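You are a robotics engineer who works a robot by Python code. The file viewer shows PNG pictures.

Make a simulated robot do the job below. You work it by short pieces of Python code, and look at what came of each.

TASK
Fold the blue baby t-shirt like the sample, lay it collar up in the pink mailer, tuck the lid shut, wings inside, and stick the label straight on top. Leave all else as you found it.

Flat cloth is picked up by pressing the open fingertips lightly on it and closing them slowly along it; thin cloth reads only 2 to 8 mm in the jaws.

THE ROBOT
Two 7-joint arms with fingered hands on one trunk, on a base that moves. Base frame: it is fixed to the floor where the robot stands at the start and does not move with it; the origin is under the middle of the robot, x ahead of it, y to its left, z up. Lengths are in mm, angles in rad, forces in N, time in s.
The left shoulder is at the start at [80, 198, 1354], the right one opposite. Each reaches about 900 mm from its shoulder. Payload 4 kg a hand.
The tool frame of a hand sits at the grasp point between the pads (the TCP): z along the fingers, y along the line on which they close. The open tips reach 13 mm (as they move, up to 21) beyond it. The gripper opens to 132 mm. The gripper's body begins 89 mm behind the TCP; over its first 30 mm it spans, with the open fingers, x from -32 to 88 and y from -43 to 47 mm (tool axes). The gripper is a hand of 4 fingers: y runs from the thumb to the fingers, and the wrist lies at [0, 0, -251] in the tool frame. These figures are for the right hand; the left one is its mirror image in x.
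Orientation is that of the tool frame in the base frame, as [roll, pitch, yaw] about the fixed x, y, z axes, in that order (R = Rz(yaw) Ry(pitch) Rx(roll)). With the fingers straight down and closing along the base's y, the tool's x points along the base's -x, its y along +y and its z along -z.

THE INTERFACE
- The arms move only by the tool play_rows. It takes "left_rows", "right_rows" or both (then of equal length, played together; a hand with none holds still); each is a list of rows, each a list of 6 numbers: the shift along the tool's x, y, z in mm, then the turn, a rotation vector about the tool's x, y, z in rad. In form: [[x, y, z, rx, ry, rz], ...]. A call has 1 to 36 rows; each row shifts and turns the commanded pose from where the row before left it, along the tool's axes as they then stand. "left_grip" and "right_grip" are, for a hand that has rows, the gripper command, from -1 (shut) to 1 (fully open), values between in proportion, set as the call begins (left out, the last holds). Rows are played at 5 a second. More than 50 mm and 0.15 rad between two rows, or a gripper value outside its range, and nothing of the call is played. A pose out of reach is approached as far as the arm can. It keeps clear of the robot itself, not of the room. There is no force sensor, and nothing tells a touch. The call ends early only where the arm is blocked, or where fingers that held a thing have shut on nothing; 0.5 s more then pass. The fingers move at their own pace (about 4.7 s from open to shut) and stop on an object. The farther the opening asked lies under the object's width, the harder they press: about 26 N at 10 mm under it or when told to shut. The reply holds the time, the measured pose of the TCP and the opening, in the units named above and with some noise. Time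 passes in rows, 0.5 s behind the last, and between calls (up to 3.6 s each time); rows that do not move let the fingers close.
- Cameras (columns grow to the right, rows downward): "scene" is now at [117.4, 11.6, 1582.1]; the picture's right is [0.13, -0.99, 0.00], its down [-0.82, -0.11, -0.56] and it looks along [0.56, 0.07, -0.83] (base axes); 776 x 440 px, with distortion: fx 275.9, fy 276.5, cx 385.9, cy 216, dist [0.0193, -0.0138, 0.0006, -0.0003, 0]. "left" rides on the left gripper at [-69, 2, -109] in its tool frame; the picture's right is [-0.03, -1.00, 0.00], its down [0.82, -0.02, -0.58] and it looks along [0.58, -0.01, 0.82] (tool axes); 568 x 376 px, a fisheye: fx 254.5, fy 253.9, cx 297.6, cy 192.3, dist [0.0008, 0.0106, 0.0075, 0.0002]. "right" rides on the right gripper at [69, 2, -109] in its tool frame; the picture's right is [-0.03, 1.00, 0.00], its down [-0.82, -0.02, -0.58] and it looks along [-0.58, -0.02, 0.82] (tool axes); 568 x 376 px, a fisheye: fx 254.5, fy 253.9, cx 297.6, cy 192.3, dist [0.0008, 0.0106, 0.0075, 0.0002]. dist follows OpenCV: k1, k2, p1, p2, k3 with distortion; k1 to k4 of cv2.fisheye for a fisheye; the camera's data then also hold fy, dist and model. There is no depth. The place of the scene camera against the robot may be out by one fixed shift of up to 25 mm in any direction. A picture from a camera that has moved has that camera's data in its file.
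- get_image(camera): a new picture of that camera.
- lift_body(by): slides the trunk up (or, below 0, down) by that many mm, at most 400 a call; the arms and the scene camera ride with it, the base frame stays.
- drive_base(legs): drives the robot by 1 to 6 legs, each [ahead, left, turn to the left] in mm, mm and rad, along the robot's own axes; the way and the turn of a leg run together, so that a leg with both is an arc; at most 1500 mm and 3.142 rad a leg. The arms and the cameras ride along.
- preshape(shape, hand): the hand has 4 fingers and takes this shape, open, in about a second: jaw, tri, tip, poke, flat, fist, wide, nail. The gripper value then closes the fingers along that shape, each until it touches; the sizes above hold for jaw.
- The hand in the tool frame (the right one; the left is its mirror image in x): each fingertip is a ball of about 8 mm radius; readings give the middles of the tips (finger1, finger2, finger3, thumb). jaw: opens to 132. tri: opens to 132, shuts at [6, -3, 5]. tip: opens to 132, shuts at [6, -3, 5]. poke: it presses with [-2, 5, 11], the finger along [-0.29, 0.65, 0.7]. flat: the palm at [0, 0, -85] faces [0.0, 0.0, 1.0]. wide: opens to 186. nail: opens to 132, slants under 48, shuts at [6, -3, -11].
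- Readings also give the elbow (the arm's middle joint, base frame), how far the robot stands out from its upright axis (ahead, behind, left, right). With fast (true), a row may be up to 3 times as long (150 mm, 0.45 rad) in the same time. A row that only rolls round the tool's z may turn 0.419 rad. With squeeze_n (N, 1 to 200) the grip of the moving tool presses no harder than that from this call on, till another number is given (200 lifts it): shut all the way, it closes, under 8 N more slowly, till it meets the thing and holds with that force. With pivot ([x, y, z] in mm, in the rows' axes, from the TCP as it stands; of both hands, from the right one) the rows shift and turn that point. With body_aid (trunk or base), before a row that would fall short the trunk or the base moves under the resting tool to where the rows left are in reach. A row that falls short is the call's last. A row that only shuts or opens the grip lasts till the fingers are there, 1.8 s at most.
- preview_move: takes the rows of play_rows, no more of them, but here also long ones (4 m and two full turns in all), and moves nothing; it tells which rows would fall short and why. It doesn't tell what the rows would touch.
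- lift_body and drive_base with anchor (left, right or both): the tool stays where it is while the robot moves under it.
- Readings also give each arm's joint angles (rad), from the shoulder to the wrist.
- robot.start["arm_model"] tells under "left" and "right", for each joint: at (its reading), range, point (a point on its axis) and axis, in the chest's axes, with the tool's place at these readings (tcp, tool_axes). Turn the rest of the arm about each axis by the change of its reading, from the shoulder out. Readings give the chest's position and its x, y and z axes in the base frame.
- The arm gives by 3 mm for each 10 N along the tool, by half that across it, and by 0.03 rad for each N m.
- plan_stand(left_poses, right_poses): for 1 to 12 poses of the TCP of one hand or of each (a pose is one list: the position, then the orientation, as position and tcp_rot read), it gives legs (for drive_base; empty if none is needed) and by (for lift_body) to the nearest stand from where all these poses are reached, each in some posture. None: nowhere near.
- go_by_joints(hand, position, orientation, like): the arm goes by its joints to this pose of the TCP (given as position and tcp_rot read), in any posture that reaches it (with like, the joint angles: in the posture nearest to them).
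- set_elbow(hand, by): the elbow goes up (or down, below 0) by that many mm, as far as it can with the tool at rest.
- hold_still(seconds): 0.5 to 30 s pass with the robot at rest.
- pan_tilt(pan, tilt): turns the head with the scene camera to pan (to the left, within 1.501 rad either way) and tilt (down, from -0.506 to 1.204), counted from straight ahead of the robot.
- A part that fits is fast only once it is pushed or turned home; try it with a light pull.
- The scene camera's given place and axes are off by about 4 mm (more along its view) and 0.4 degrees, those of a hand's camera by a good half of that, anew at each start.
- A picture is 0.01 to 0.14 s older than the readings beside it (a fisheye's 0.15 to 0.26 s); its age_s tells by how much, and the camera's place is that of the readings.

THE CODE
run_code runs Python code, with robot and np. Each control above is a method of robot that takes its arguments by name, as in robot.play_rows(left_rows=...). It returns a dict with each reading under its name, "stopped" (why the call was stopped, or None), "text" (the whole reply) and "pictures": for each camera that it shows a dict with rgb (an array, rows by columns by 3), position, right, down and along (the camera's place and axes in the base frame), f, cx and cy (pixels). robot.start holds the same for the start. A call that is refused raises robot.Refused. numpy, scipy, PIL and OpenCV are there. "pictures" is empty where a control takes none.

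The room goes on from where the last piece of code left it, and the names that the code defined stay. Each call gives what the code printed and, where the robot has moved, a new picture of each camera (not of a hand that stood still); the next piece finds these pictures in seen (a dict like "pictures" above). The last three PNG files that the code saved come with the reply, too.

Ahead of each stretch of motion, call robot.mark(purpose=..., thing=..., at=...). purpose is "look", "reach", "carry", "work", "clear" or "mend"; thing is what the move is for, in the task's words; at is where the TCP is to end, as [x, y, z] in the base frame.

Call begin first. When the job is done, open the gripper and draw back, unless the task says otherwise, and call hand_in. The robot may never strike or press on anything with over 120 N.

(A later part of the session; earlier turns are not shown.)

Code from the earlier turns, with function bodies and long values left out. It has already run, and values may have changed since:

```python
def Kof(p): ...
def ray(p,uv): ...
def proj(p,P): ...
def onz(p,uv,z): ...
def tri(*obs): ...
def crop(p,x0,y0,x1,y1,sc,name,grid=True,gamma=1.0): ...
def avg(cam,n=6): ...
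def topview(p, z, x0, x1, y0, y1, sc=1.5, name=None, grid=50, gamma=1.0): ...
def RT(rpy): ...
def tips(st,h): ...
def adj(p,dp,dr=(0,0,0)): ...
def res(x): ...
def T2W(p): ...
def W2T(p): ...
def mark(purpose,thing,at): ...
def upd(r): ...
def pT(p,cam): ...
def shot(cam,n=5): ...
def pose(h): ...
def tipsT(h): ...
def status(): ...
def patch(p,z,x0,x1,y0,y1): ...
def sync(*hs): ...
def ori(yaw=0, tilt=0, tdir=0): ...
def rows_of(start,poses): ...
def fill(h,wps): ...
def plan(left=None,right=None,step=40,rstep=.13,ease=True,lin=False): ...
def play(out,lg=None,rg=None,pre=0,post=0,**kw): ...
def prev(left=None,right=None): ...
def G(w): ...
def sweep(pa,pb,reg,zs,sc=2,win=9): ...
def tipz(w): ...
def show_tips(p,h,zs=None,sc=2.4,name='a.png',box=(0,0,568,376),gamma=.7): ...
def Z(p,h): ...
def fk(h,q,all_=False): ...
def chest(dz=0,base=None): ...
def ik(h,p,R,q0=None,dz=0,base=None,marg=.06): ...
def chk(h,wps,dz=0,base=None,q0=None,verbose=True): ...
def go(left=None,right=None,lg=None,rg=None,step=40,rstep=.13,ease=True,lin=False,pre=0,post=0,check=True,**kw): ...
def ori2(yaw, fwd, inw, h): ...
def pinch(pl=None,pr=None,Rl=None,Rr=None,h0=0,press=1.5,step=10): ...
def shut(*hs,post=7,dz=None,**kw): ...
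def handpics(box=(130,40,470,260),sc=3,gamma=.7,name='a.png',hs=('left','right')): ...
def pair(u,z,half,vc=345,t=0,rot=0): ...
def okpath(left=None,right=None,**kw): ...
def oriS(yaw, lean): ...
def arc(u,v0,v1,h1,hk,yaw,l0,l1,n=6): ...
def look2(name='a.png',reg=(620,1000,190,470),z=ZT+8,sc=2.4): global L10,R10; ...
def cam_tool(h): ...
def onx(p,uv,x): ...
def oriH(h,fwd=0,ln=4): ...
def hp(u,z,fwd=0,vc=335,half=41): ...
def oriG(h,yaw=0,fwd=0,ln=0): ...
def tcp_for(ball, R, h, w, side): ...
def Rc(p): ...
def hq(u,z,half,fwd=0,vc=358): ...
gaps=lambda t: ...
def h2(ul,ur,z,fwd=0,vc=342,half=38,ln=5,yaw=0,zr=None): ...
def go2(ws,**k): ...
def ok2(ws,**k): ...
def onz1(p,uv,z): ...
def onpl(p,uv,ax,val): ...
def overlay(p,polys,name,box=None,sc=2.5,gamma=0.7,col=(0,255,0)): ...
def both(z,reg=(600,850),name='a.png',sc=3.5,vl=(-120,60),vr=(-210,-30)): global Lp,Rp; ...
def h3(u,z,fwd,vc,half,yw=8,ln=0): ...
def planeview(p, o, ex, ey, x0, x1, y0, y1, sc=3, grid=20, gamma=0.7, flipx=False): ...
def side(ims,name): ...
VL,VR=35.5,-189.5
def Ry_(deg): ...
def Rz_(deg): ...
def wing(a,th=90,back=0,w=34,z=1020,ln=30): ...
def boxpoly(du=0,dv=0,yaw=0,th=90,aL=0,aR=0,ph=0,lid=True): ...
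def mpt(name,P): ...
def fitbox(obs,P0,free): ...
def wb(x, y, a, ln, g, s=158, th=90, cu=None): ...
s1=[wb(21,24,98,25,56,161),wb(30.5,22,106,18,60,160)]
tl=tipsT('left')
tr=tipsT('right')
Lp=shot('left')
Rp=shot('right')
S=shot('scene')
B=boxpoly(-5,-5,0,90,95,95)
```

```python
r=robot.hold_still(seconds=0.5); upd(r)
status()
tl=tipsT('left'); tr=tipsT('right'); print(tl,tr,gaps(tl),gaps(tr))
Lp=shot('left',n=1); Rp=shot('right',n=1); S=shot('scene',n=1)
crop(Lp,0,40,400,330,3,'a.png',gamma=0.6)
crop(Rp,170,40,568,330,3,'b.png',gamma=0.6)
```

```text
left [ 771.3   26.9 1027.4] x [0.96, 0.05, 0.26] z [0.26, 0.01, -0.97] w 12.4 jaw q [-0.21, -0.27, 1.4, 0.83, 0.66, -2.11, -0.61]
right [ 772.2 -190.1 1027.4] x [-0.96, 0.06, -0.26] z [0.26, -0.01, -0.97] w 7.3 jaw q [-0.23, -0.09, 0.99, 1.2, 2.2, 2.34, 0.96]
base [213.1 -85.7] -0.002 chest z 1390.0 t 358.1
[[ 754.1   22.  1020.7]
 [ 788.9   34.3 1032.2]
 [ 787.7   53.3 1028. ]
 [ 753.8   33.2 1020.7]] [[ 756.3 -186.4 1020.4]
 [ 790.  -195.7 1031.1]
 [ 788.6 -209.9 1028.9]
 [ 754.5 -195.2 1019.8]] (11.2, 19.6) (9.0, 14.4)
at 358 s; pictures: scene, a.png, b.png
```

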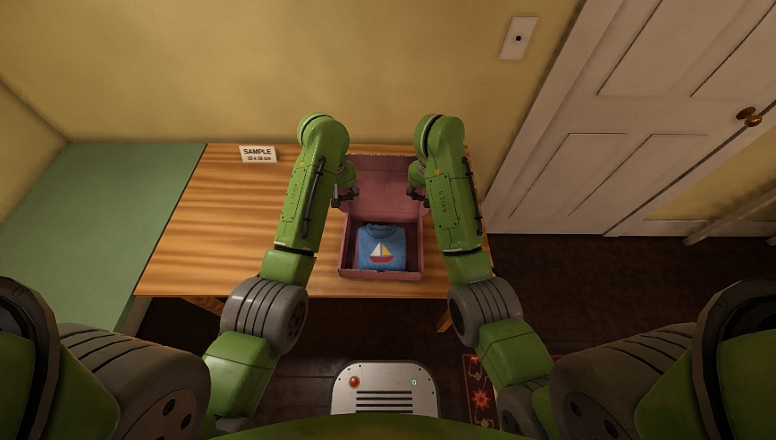

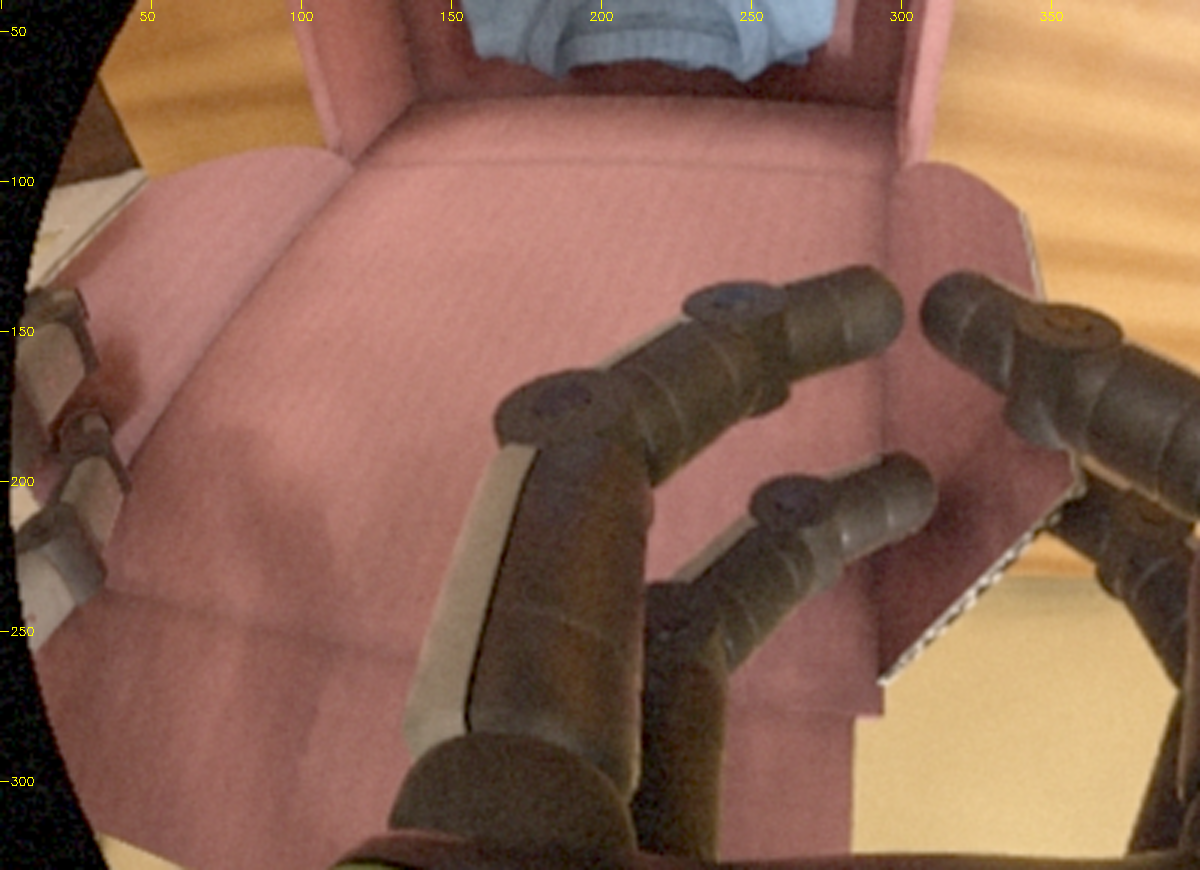

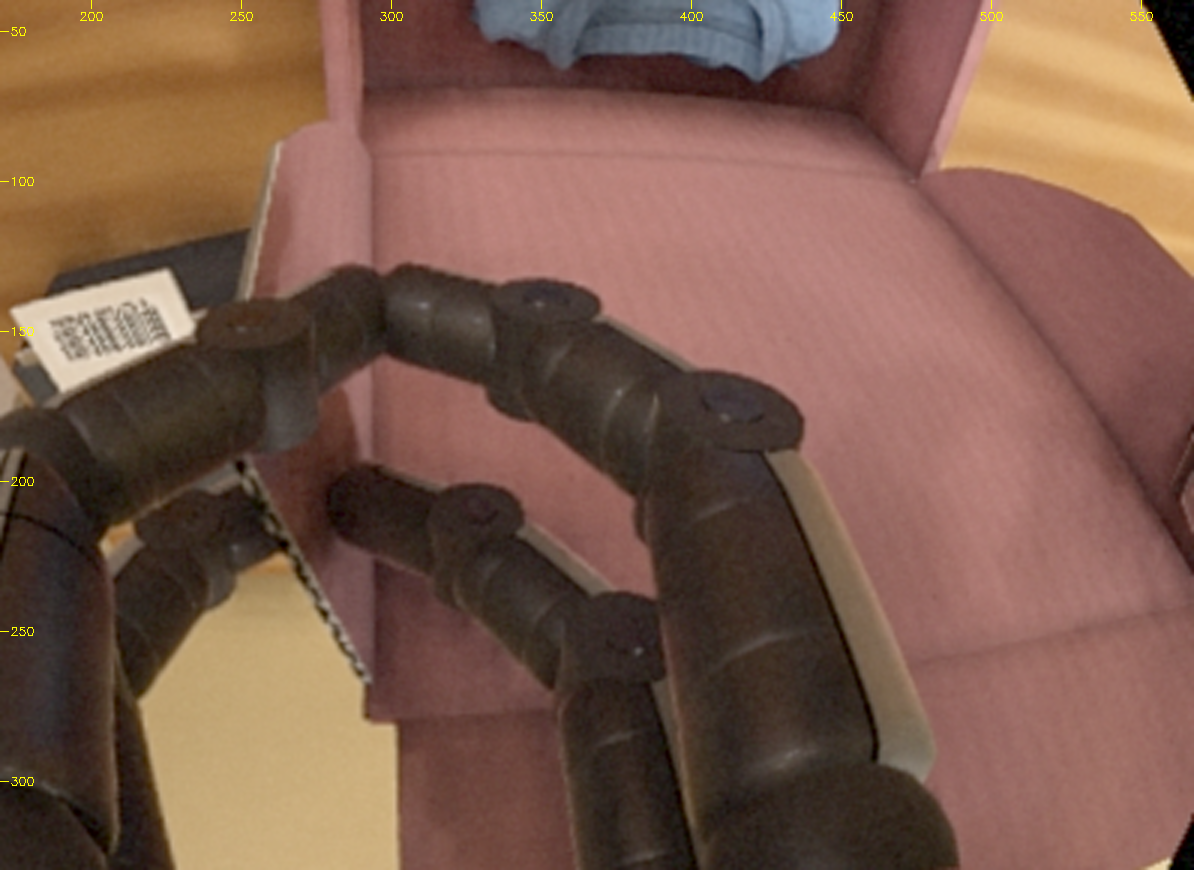

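```python
mark('mend','wings of the pink mailer lid (take them again)',(786,11,1026))
go2([wb(31,23,98,15,45,160,cu=821),wb(32,23,107,15,60,160)],lg=G(60),rg=G(60),step=2.4,ease=False,pre=4,post=1,check=False)
status()
tl=tipsT('left'); tr=tipsT('right'); print(tl,tr,gaps(tl),gaps(tr))
Lp=shot('left',n=2); Rp=shot('right',n=2); S=shot('scene',n=2)
B=boxpoly(-5,-5,0,90,68,68)
side([overlay(Lp,B,None,box=(120,0,470,330),sc=2.3),overlay(Rp,B,None,box=(130,0,480,330),sc=2.3)],'a.png')
```

```text
left [ 782.8   11.1 1027.6] err [-2.5 -0.6  0.8] rot err 0.005 w 60.5
right [ 784.  -175.5 1027.7] err [-1.3  0.2  0.9] rot err 0.005 w 60.2
left [ 782.8   11.1 1027.6] x [0.92, 0.28, 0.25] z [0.24, 0.08, -0.97] w 60.5 jaw q [-0.28, -0.16, 1.38, 0.71, 0.58, -2.11, -0.31]
right [ 784.  -175.5 1027.7] x [-0.92, 0.29, -0.26] z [0.25, -0.08, -0.97] w 60.2 jaw q [-0.29, 0.02, 0.92, 1.15, 2.1, 2.37, 1.21]
base [213.1 -85.7] -0.002 chest z 1390.0 t 362.3
[[ 779.   -29.6 1017.5]
 [ 812.1  -19.5 1027.4]
 [ 789.1   52.4 1027.7]
 [ 756.2   42.7 1018.4]] [[ 779.9 -135.7 1018.5]
 [ 813.7 -144.7 1027.8]
 [ 790.9 -217.7 1028. ]
 [ 756.3 -208.2 1017.5]] (75.8, 75.5) (76.2, 76.4)
at 362 s; pictures: scene, right, left, a.png
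```

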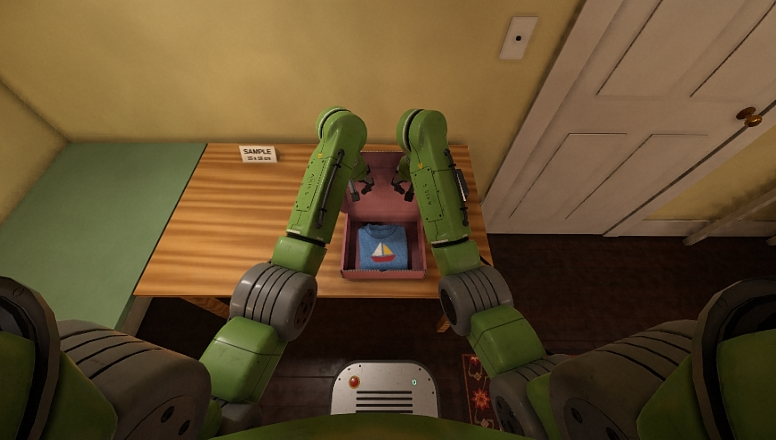

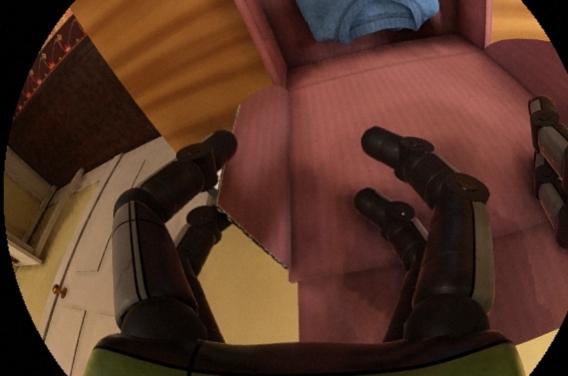

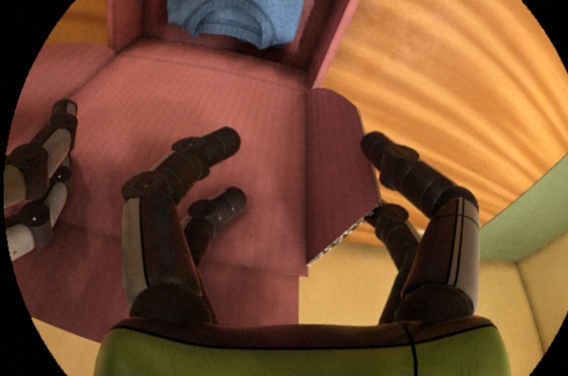

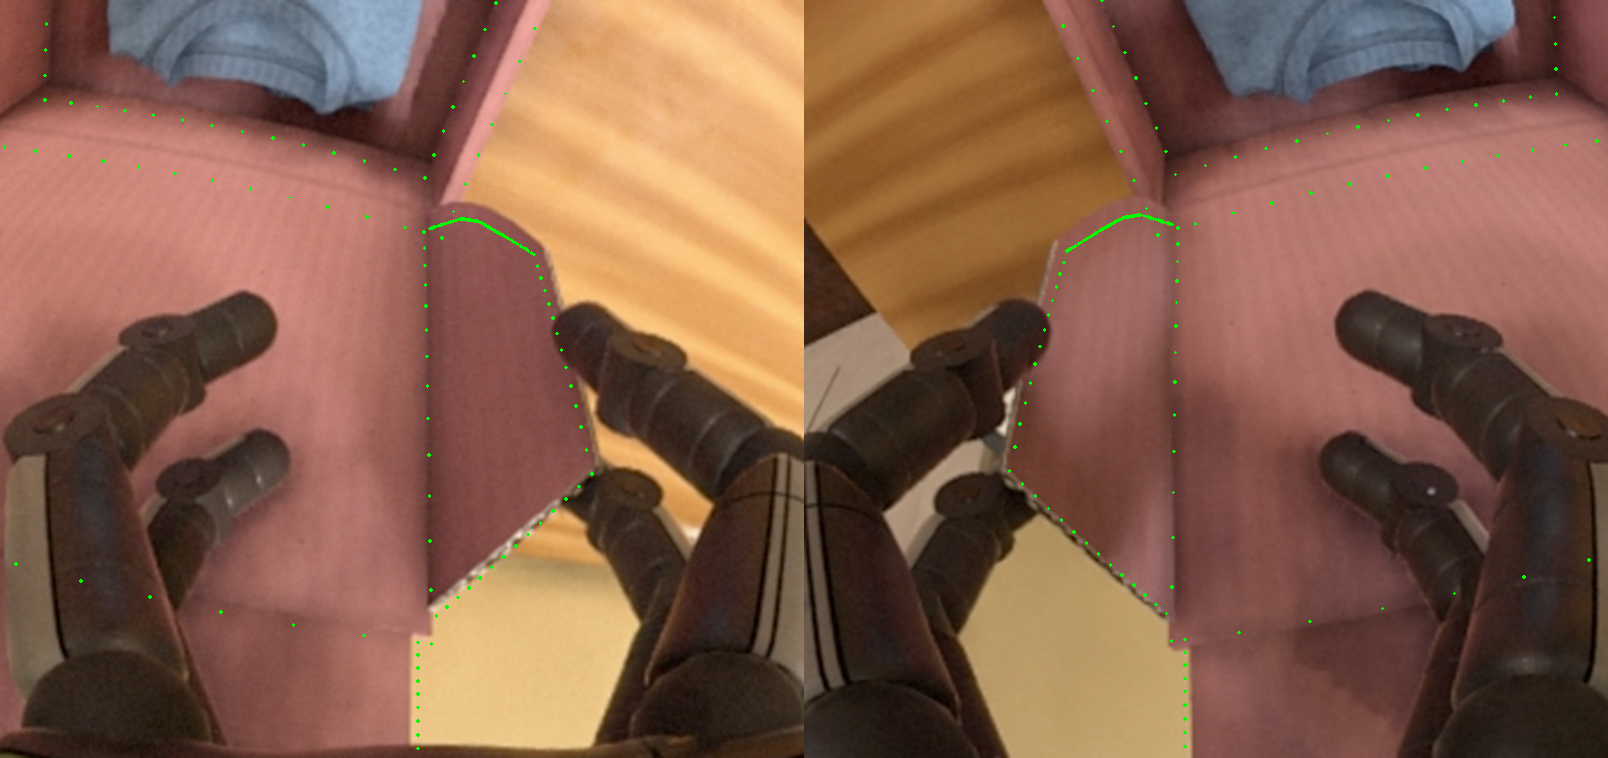

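```python
mark('work','wings of the pink mailer lid (fold in)',(785,-7,1027))
go2([wb(32,14,107,15,60,160),wb(32,4,106.5,15,60,160)],step=4.5,ease=False,check=False)
tl=tipsT('left'); tr=tipsT('right'); print(tl,tr,gaps(tl),gaps(tr))
Lp=shot('left',n=3); Rp=shot('right',n=3); S=shot('scene',n=5)
crop(Lp,60,20,420,310,3.2,'a.png',gamma=0.6)
crop(Rp,170,20,530,310,3.2,'b.png',gamma=0.6)
crop(S,325,140,440,290,7.5,'c.png',gamma=0.6)
```

```text
left [ 782.8   -6.4 1027.1] err [-2.2  0.8  0.3] rot err 0.007 w 61.0
right [ 783.7 -157.1 1027.8] err [-1.3 -0.3  1. ] rot err 0.009 w 61.0
[[ 778.7  -47.2 1016.8]
 [ 811.9  -37.3 1026.7]
 [ 789.2   37.  1027.3]
 [ 756.5   25.3 1018.1]] [[ 779.4 -117.3 1018.5]
 [ 813.3 -126.2 1027.8]
 [ 790.  -200.6 1028.1]
 [ 756.2 -189.8 1017.7]] (75.8, 77.7) (76.2, 78.0)
at 364 s; pictures: scene, right, left, a.png, b.png, c.png
```

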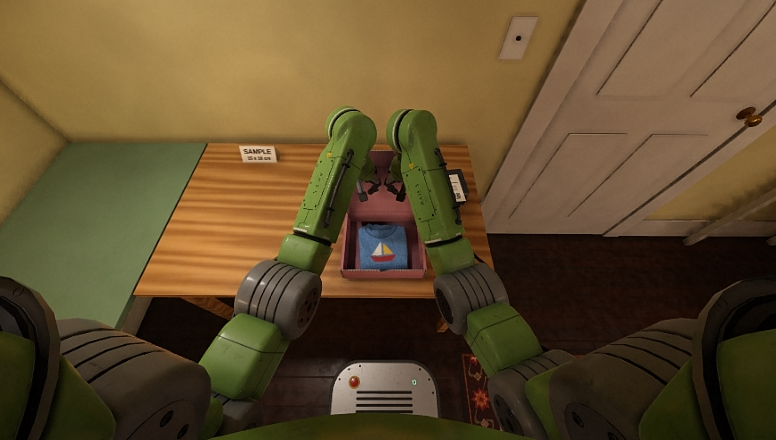

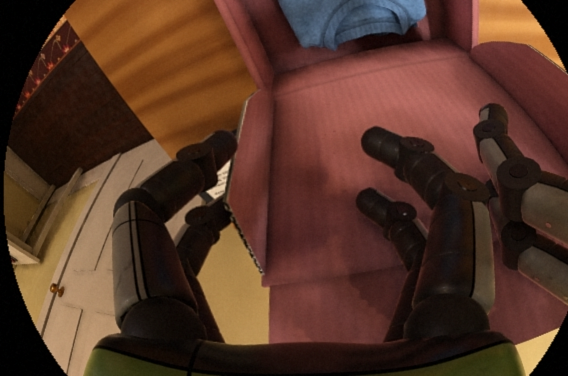

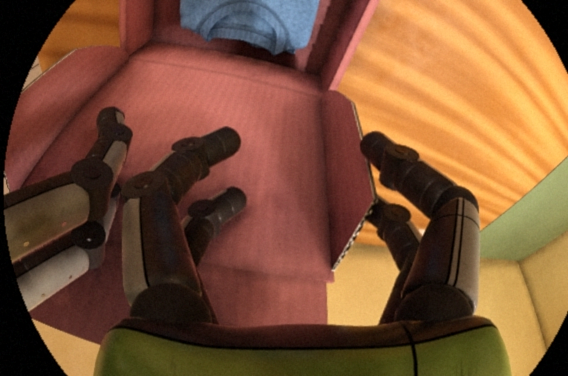

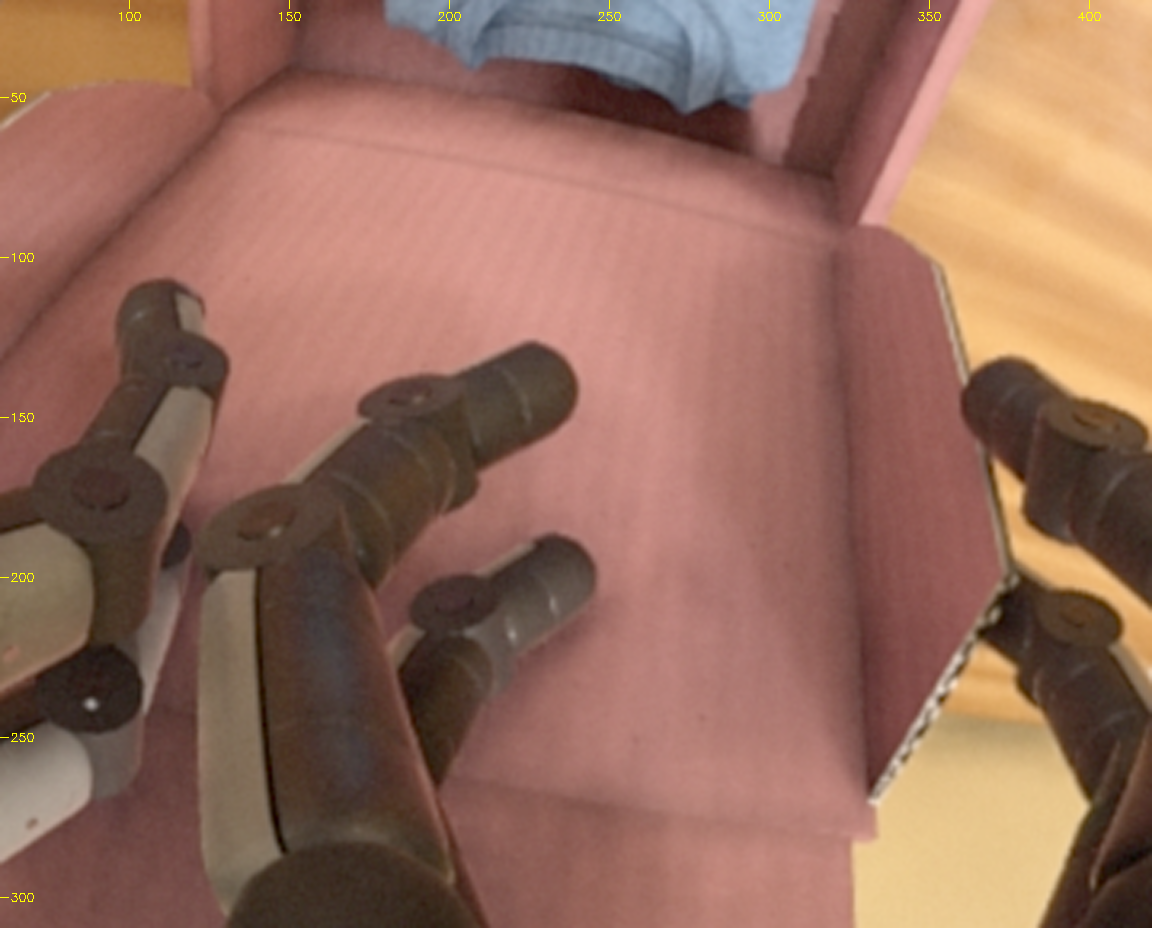

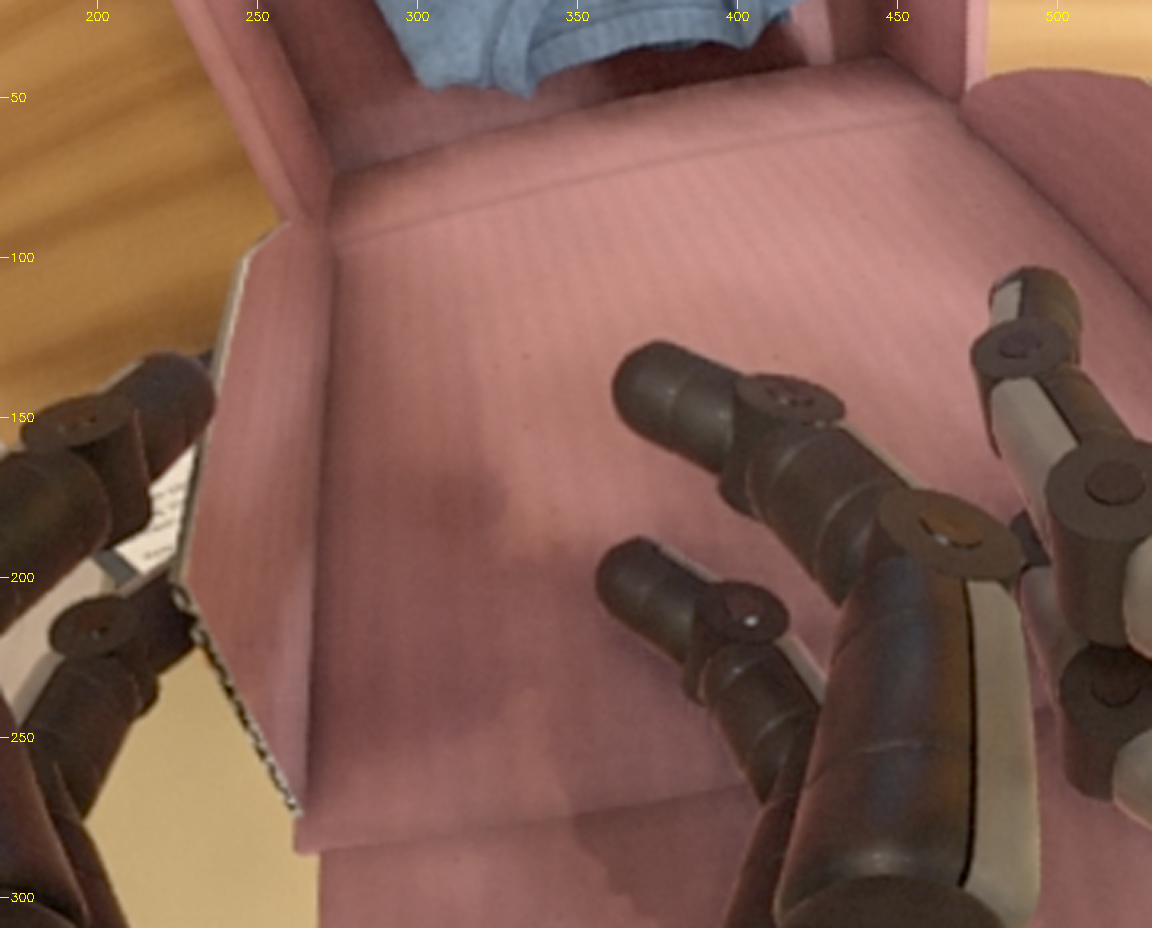

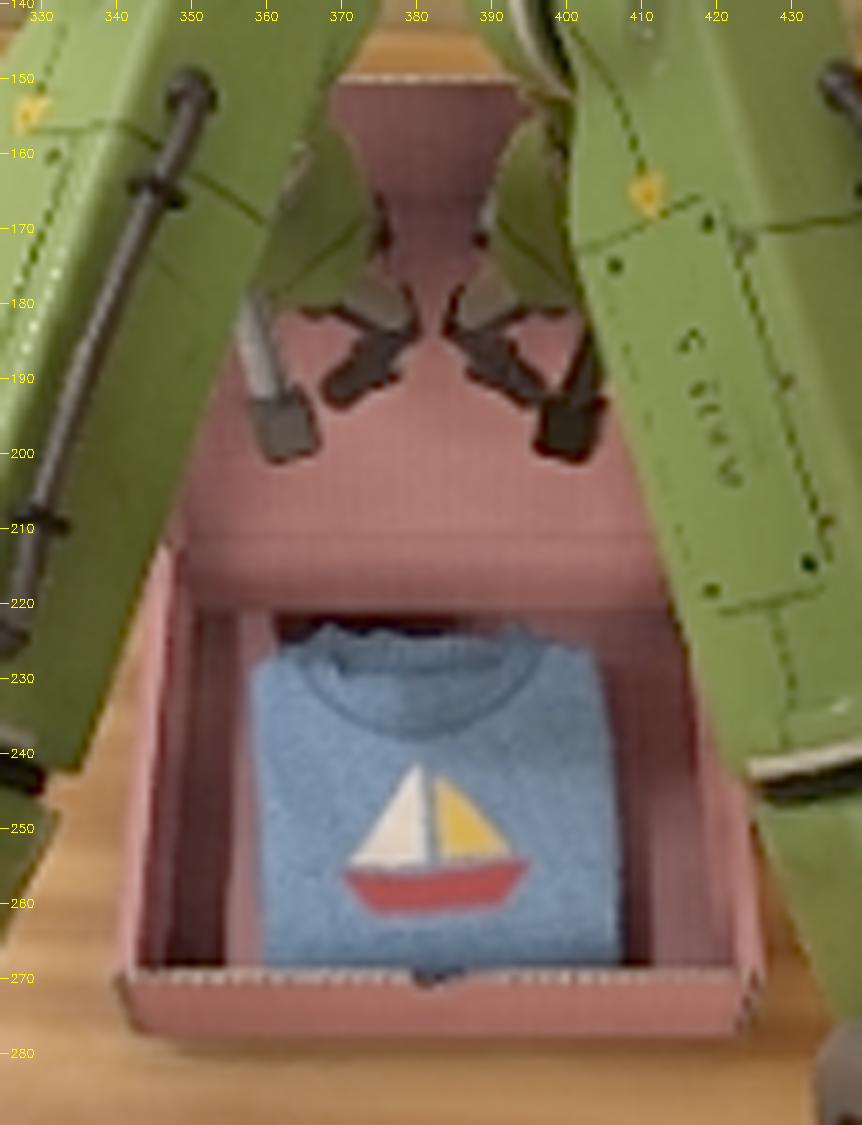

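```python
obs=[(Lp,(321,96),('lid',VL,0)),(Lp,(124,58),('lid',VR,0)),(Lp,(333,281),('lid',36.5,197)),(Lp,(352,102),('wL',85,53)),(Lp,(375,200),('wL',174,53)),
(Lp,(320,76),('box',(826.5,36,806.5))),(Lp,(151,41),('box',(826.5,-191,806.5))),
(Rp,(273,97),('lid',VR,0)),(Rp,(470,55),('lid',VL,0)),(Rp,(262,286),('lid',-190.5,197)),(Rp,(246,101),('wR',85,53)),(Rp,(224,203),('wR',174,53)),
(Rp,(273,75),('box',(826.5,-191,806.5))),(Rp,(447,38),('box',(826.5,36,806.5)))]
P=fitbox(obs,[-15,-5,0,94,95,95,0],[0,1,2,3,4,5])
print('hingeL',tri((Lp,(321,96)),(Rp,(470,55))),'hingeR',tri((Lp,(124,58)),(Rp,(273,97))))
W0=wb(32,4,106.5,15,60,160); TH0=P[3]; HC=np.array([828.5+P[0],0,867.])
def lower(th,W=None):
    W=W0 if W is None else W
    Q=Ry_(-(TH0-th)); return tuple((HC+Q@(p-HC),Q@R) for p,R in W)
low=[lower(t) for t in (85,75,65,55,47,40,34,30)]
for w in low: print(w[0][0].round(0),w[0][1][:,2].round(2))
print(ok2(low))
for h,i in (('left',0),('right',1)): chk(h,[w[i] for w in low])
```

```text
P [-14.1  -6.5   0.5  93.   91.5  95.3   0. ] res [[0.4, 1.8], [2.3, 1.4], [3.0, 1.7], [-0.3, -1.6], [0.0, 3.1], [-1.1, -1.4], [-1.6, -0.6], [0.4, 1.2], [-1.9, -0.2], [-2.6, -3.7], [-0.2, 0.0], [0.3, 0.8], [2.1, 0.1], [-2.8, -1.8]]
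hingeL (array([808.8,  27. , 874.9]), [1.0087393996249734, 1.0109293041974796]) hingeR (array([ 809.8, -192.7,  875.3]), [0.05143601538894958, 0.04811943675789624])
[ 763.   -7. 1021.] [ 0.4  0.1 -0.9]
[ 737.   -7. 1010.] [ 0.5  0.1 -0.8]
[713.  -7. 994.] [ 0.7  0.1 -0.7]
[693.  -7. 975.] [ 0.8  0.1 -0.6]
[679.  -7. 957.] [ 0.9  0.1 -0.5]
[669.  -7. 940.] [ 0.9  0.1 -0.4]
[662.  -7. 924.] [ 1.   0.1 -0.3]
[659.  -7. 913.] [ 1.   0.1 -0.2]
(False, 'right hand would fall short: row 9, 10 (row 9: joint 7 at its end (1 is at the shoulder); short by 5.0 mm and 0.035 rad; another posture of the arm reaches the last pose; with body_aid the robot looks for a place from which the rows are in reach)\nleft fingertips at the last pose, as now bent (base frame): [[654.0, -116.0, 905.0], [661.0, -107.0, 939.0], [659.0, -32.0, 920.0], [651.0, -42.0, 886.0]]\nright fingertips at the last pose, as now bent (base frame): [[648.0, -183.0, 905.0], [654.0, -193.0, 939.0], [636.0, -265.0, 920.0], [631.0, -254.0, 885.0]]')
left [ 762.9   -7.2 1021.1] err 0 0.00 [-0.35, -0.38, 1.4, 0.93, 0.43, -1.94, -0.33]
left [ 737.    -7.2 1009.8] err 0 0.00 [-0.42, -0.64, 1.36, 1.2, 0.23, -1.71, -0.36]
left [713.3  -7.2 994.2] err 0 0.00 [-0.51, -0.82, 1.25, 1.4, -0.02, -1.44, -0.32]
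left [692.8  -7.2 974.7] err 0 0.00 [-0.61, -0.9, 1.09, 1.5, -0.32, -1.18, -0.17]
left [679.   -7.2 956.8] err 0 0.00 [-0.69, -0.9, 0.94, 1.52, -0.62, -1.05, 0.07]
left [669.   -7.2 939.6] err 0 0.00 [-0.77, -0.86, 0.8, 1.5, -0.89, -1.0, 0.34]
left [662.3  -7.2 924. ] err 0 0.00 [-0.83, -0.79, 0.67, 1.45, -1.11, -1.02, 0.59]
left [658.6  -7.2 913.3] err 0 0.00 [-0.86, -0.73, 0.59, 1.4, -1.24, -1.06, 0.76]
right [ 762.9 -156.8 1021.1] err 0 0.00 [-0.37, -0.13, 0.88, 1.37, 2.14, 2.21, 1.37]
right [ 737.  -156.8 1009.8] err 0 0.00 [-0.44, -0.31, 0.79, 1.63, 2.2, 1.97, 1.58]
right [ 713.3 -156.8  994.2] err 0 0.00 [-0.53, -0.45, 0.65, 1.81, 2.22, 1.67, 1.84]
right [ 692.8 -156.8  974.7] err 0 0.00 [-0.63, -0.54, 0.5, 1.9, 2.14, 1.37, 2.17]
right [ 679.  -156.8  956.8] err 0 0.00 [-0.72, -0.57, 0.38, 1.89, 1.98, 1.18, 2.49]
right [ 669.  -156.8  939.6] err 0 0.00 [-0.8, -0.56, 0.27, 1.84, 1.76, 1.09, 2.8]
right [ 662.3 -156.8  924. ] err 9 0.03 [-0.85, -0.39, -0.06, 1.95, 1.61, 1.1, 2.94]
right [ 658.6 -156.8  913.3] err 26 0.08 [-0.89, -0.38, -0.06, 1.93, 1.55, 1.16, 2.94]
at 364 s; pictures: scene
```

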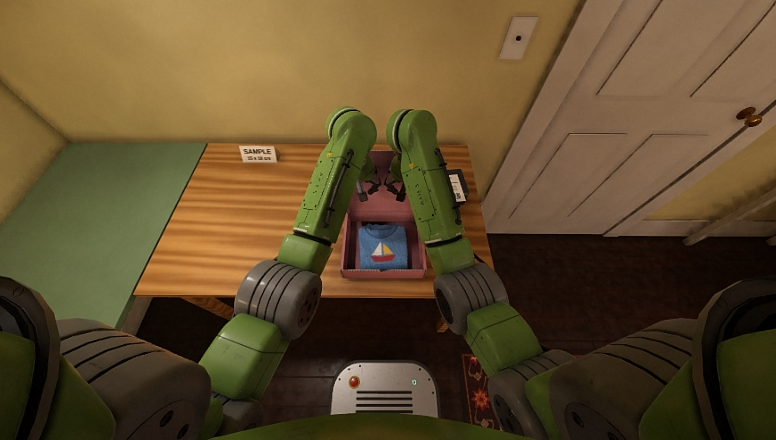

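```python
def lw(th,y=4,g=60):
    k=min(1,max(0,(93-th)/50))
    return wb(30.7,y,106.5-15*k,15-6*k,g,158.6,th,cu=814.4)
low=[lw(t) for t in (85,75,65,55,47,40,34,29)]
for w in low: print(w[0][0].round(0),w[0][1][:,2].round(2))
print(ok2(low))
for h,i in (('left',0),('right',1)): chk(h,[w[i] for w in low[-3:]],q0=None)
```

```text
[ 761.   -7. 1022.] [ 0.3  0.1 -0.9]
[ 733.   -6. 1010.] [ 0.5  0.  -0.9]
[707.  -6. 993.] [ 0.6  0.  -0.8]
[685.  -5. 972.] [ 0.7  0.  -0.7]
[670.  -4. 952.] [ 0.8  0.  -0.6]
[661.  -4. 933.] [ 0.9  0.  -0.5]
[655.  -4. 917.] [ 0.9  0.  -0.4]
[651.  -4. 903.] [ 0.9  0.  -0.3]
(True, 'every row is in reach\nleft fingertips at the last pose, as now bent (base frame): [[640.0, -109.0, 885.0], [652.0, -109.0, 919.0], [659.0, -32.0, 918.0], [646.0, -33.0, 884.0]]\nright fingertips at the last pose, as now bent (base frame): [[633.0, -187.0, 885.0], [645.0, -189.0, 919.0], [636.0, -265.0, 918.0], [624.0, -263.0, 883.0]]')
left [660.6  -4.  933.1] err 0 0.00 [-0.66, -0.94, 0.86, 1.58, -0.61, -0.91, -0.24]
left [654.5  -4.  916.7] err 0 0.00 [-0.73, -0.87, 0.72, 1.55, -0.88, -0.86, 0.02]
left [650.8  -4.  902.6] err 0 0.00 [-0.78, -0.8, 0.6, 1.51, -1.11, -0.87, 0.26]
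right [ 660.6 -160.   933.1] err 0 0.00 [-0.69, -0.63, 0.34, 1.91, 2.07, 1.04, 2.29]
right [ 654.5 -160.   916.7] err 0 0.00 [-0.76, -0.6, 0.24, 1.86, 1.85, 0.95, 2.58]
right [ 650.8 -160.   902.6] err 0 0.00 [-0.81, -0.56, 0.16, 1.79, 1.64, 0.93, 2.83]
at 364 s; pictures: scene
```

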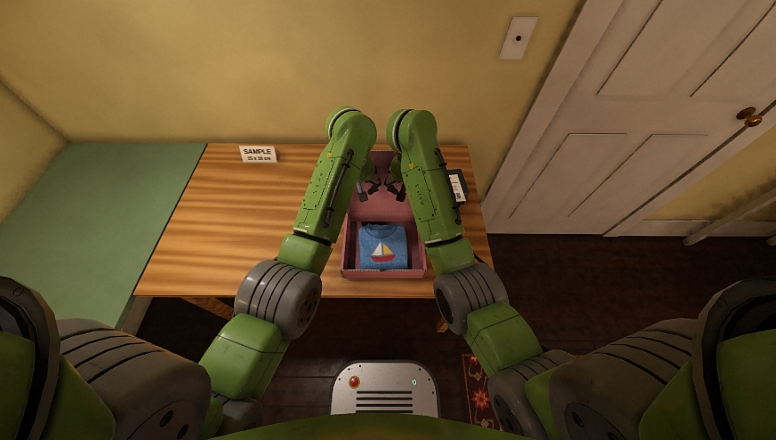

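```python
mark('work','lid of the pink mailer (lower, wings inside)',(651,-4,903))
go2([lw(t) for t in (86,78,70,64,58)],step=14)
tl=tipsT('left'); tr=tipsT('right'); print(tl,tr,gaps(tl),gaps(tr))
Lp=shot('left',n=3); Rp=shot('right',n=3); S=shot('scene',n=3)
B=boxpoly(-14,-6,0,58,93,93)
side([overlay(Lp,B,None,box=(150,0,500,330),sc=2.3),overlay(Rp,B,None,box=(100,0,450,330),sc=2.3)],'a.png')
overlay(S,B,'b.png',box=(300,150,470,310),sc=6)
```

```text
left [687.9  -5.2 978.4] err [-3.6  0.  -0.1] rot err 0.006 w 59.9
right [ 689.9 -157.8  979.7] err [-1.6  1.   1.2] rot err 0.005 w 60.2
[[682.2 -44.5 964.2]
 [708.  -41.  989.1]
 [701.1  33.6 985.5]
 [674.7  30.8 960.8]] [[ 683.8 -119.5  966.1]
 [ 710.3 -121.9  990.7]
 [ 702.9 -196.6  986. ]
 [ 676.3 -195.2  960.8]] (75.8, 75.0) (76.2, 75.2)
at 366 s; pictures: scene, right, left, a.png, b.png
```

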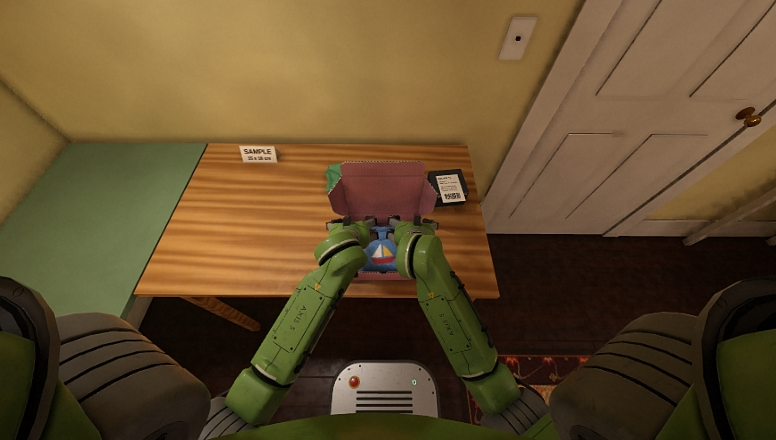

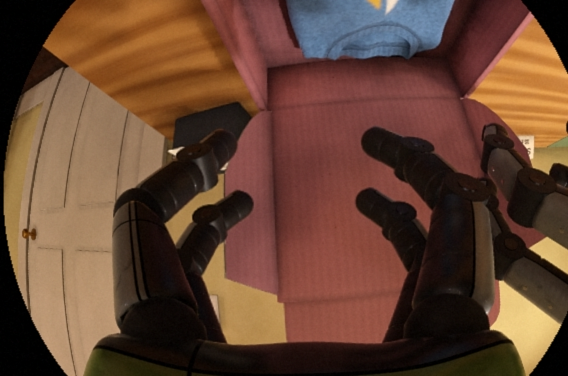

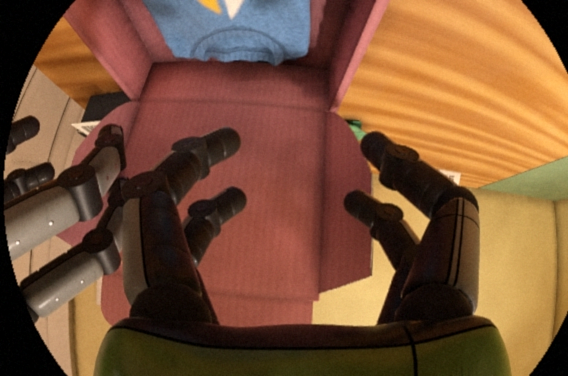

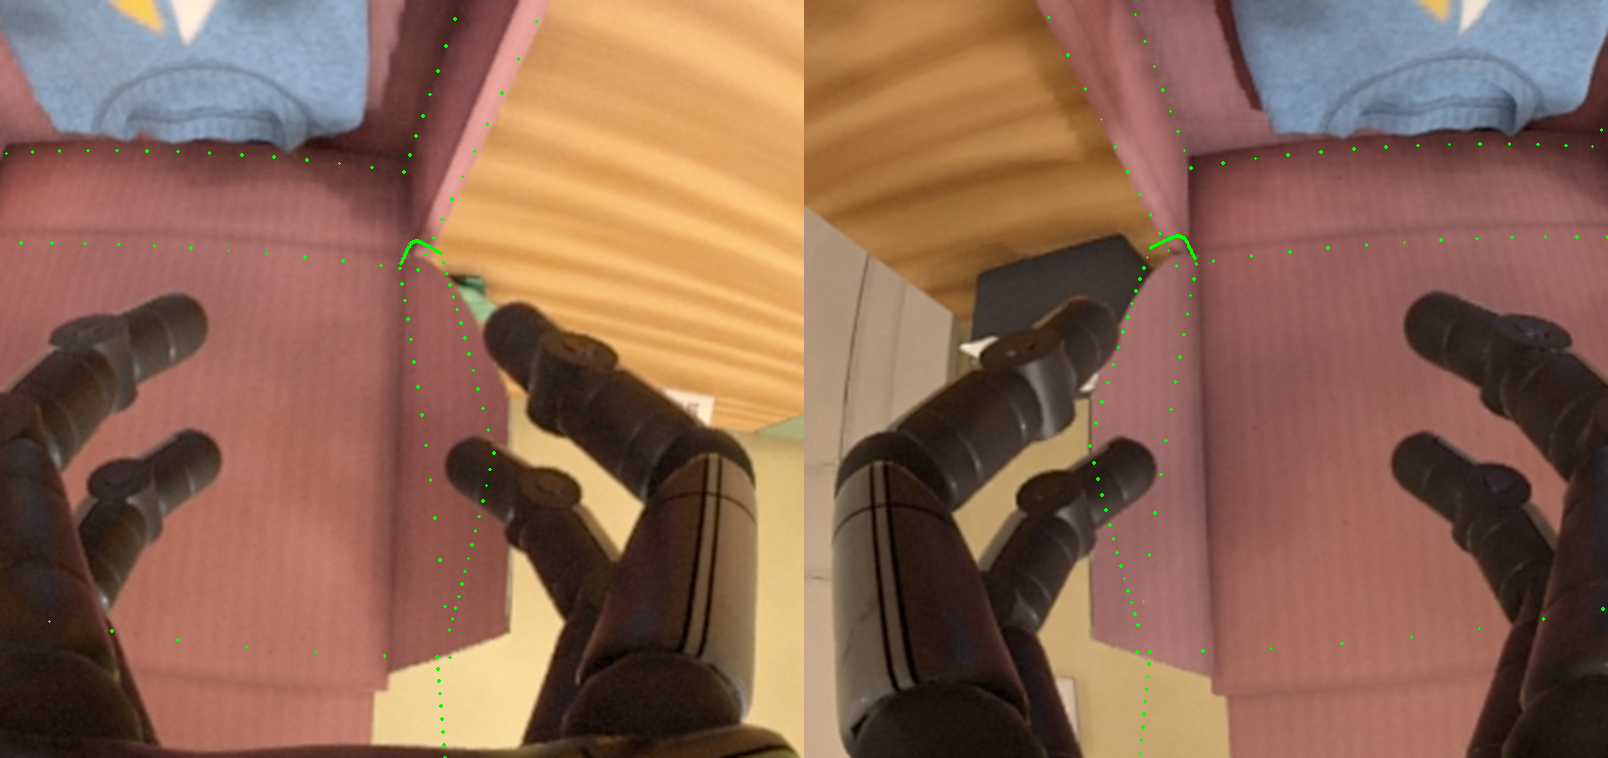

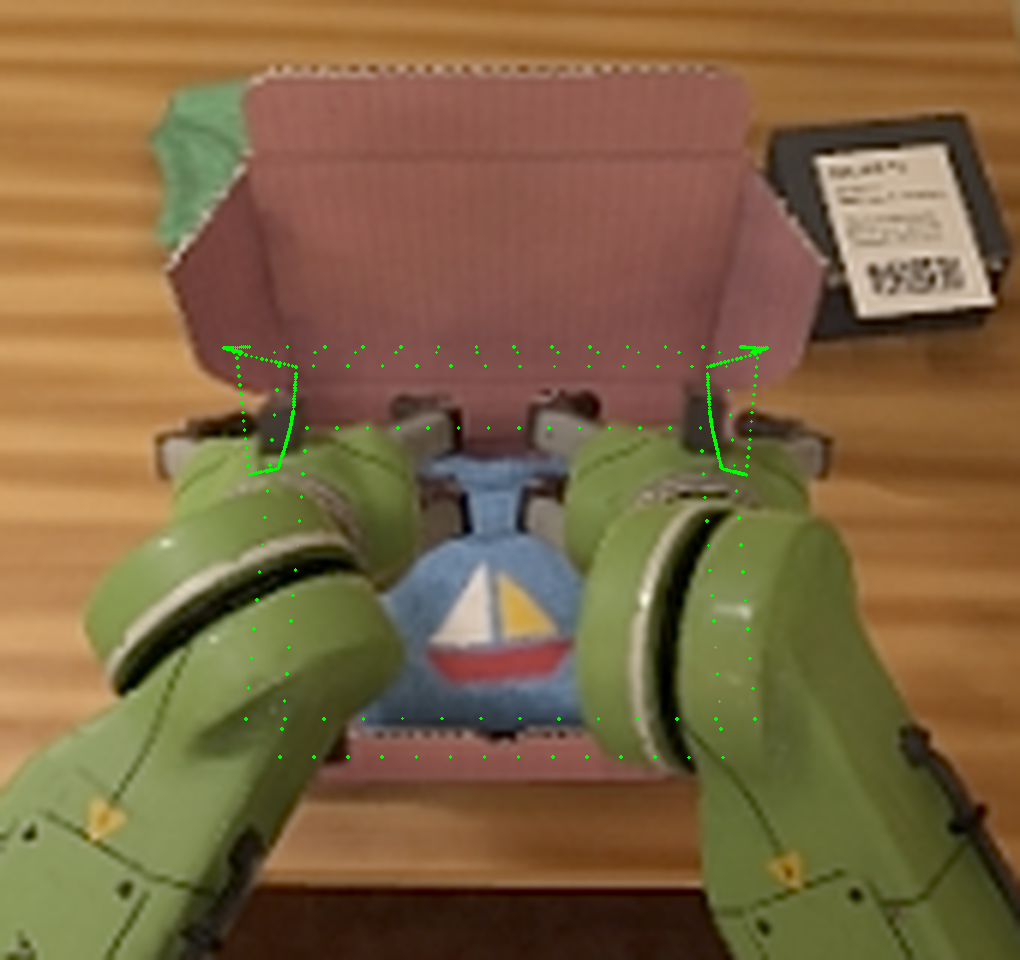

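```python
Lp=shot('left',n=5); Rp=shot('right',n=5); S=shot('scene',n=8)
crop(Lp,40,40,420,330,3,'a.png',gamma=0.6)
crop(Rp,170,40,568,330,3,'b.png',gamma=0.6)
crop(S,320,150,450,290,7.5,'c.png',gamma=0.6)
```

```text
at 366 s; pictures: a.png, b.png, c.png
```

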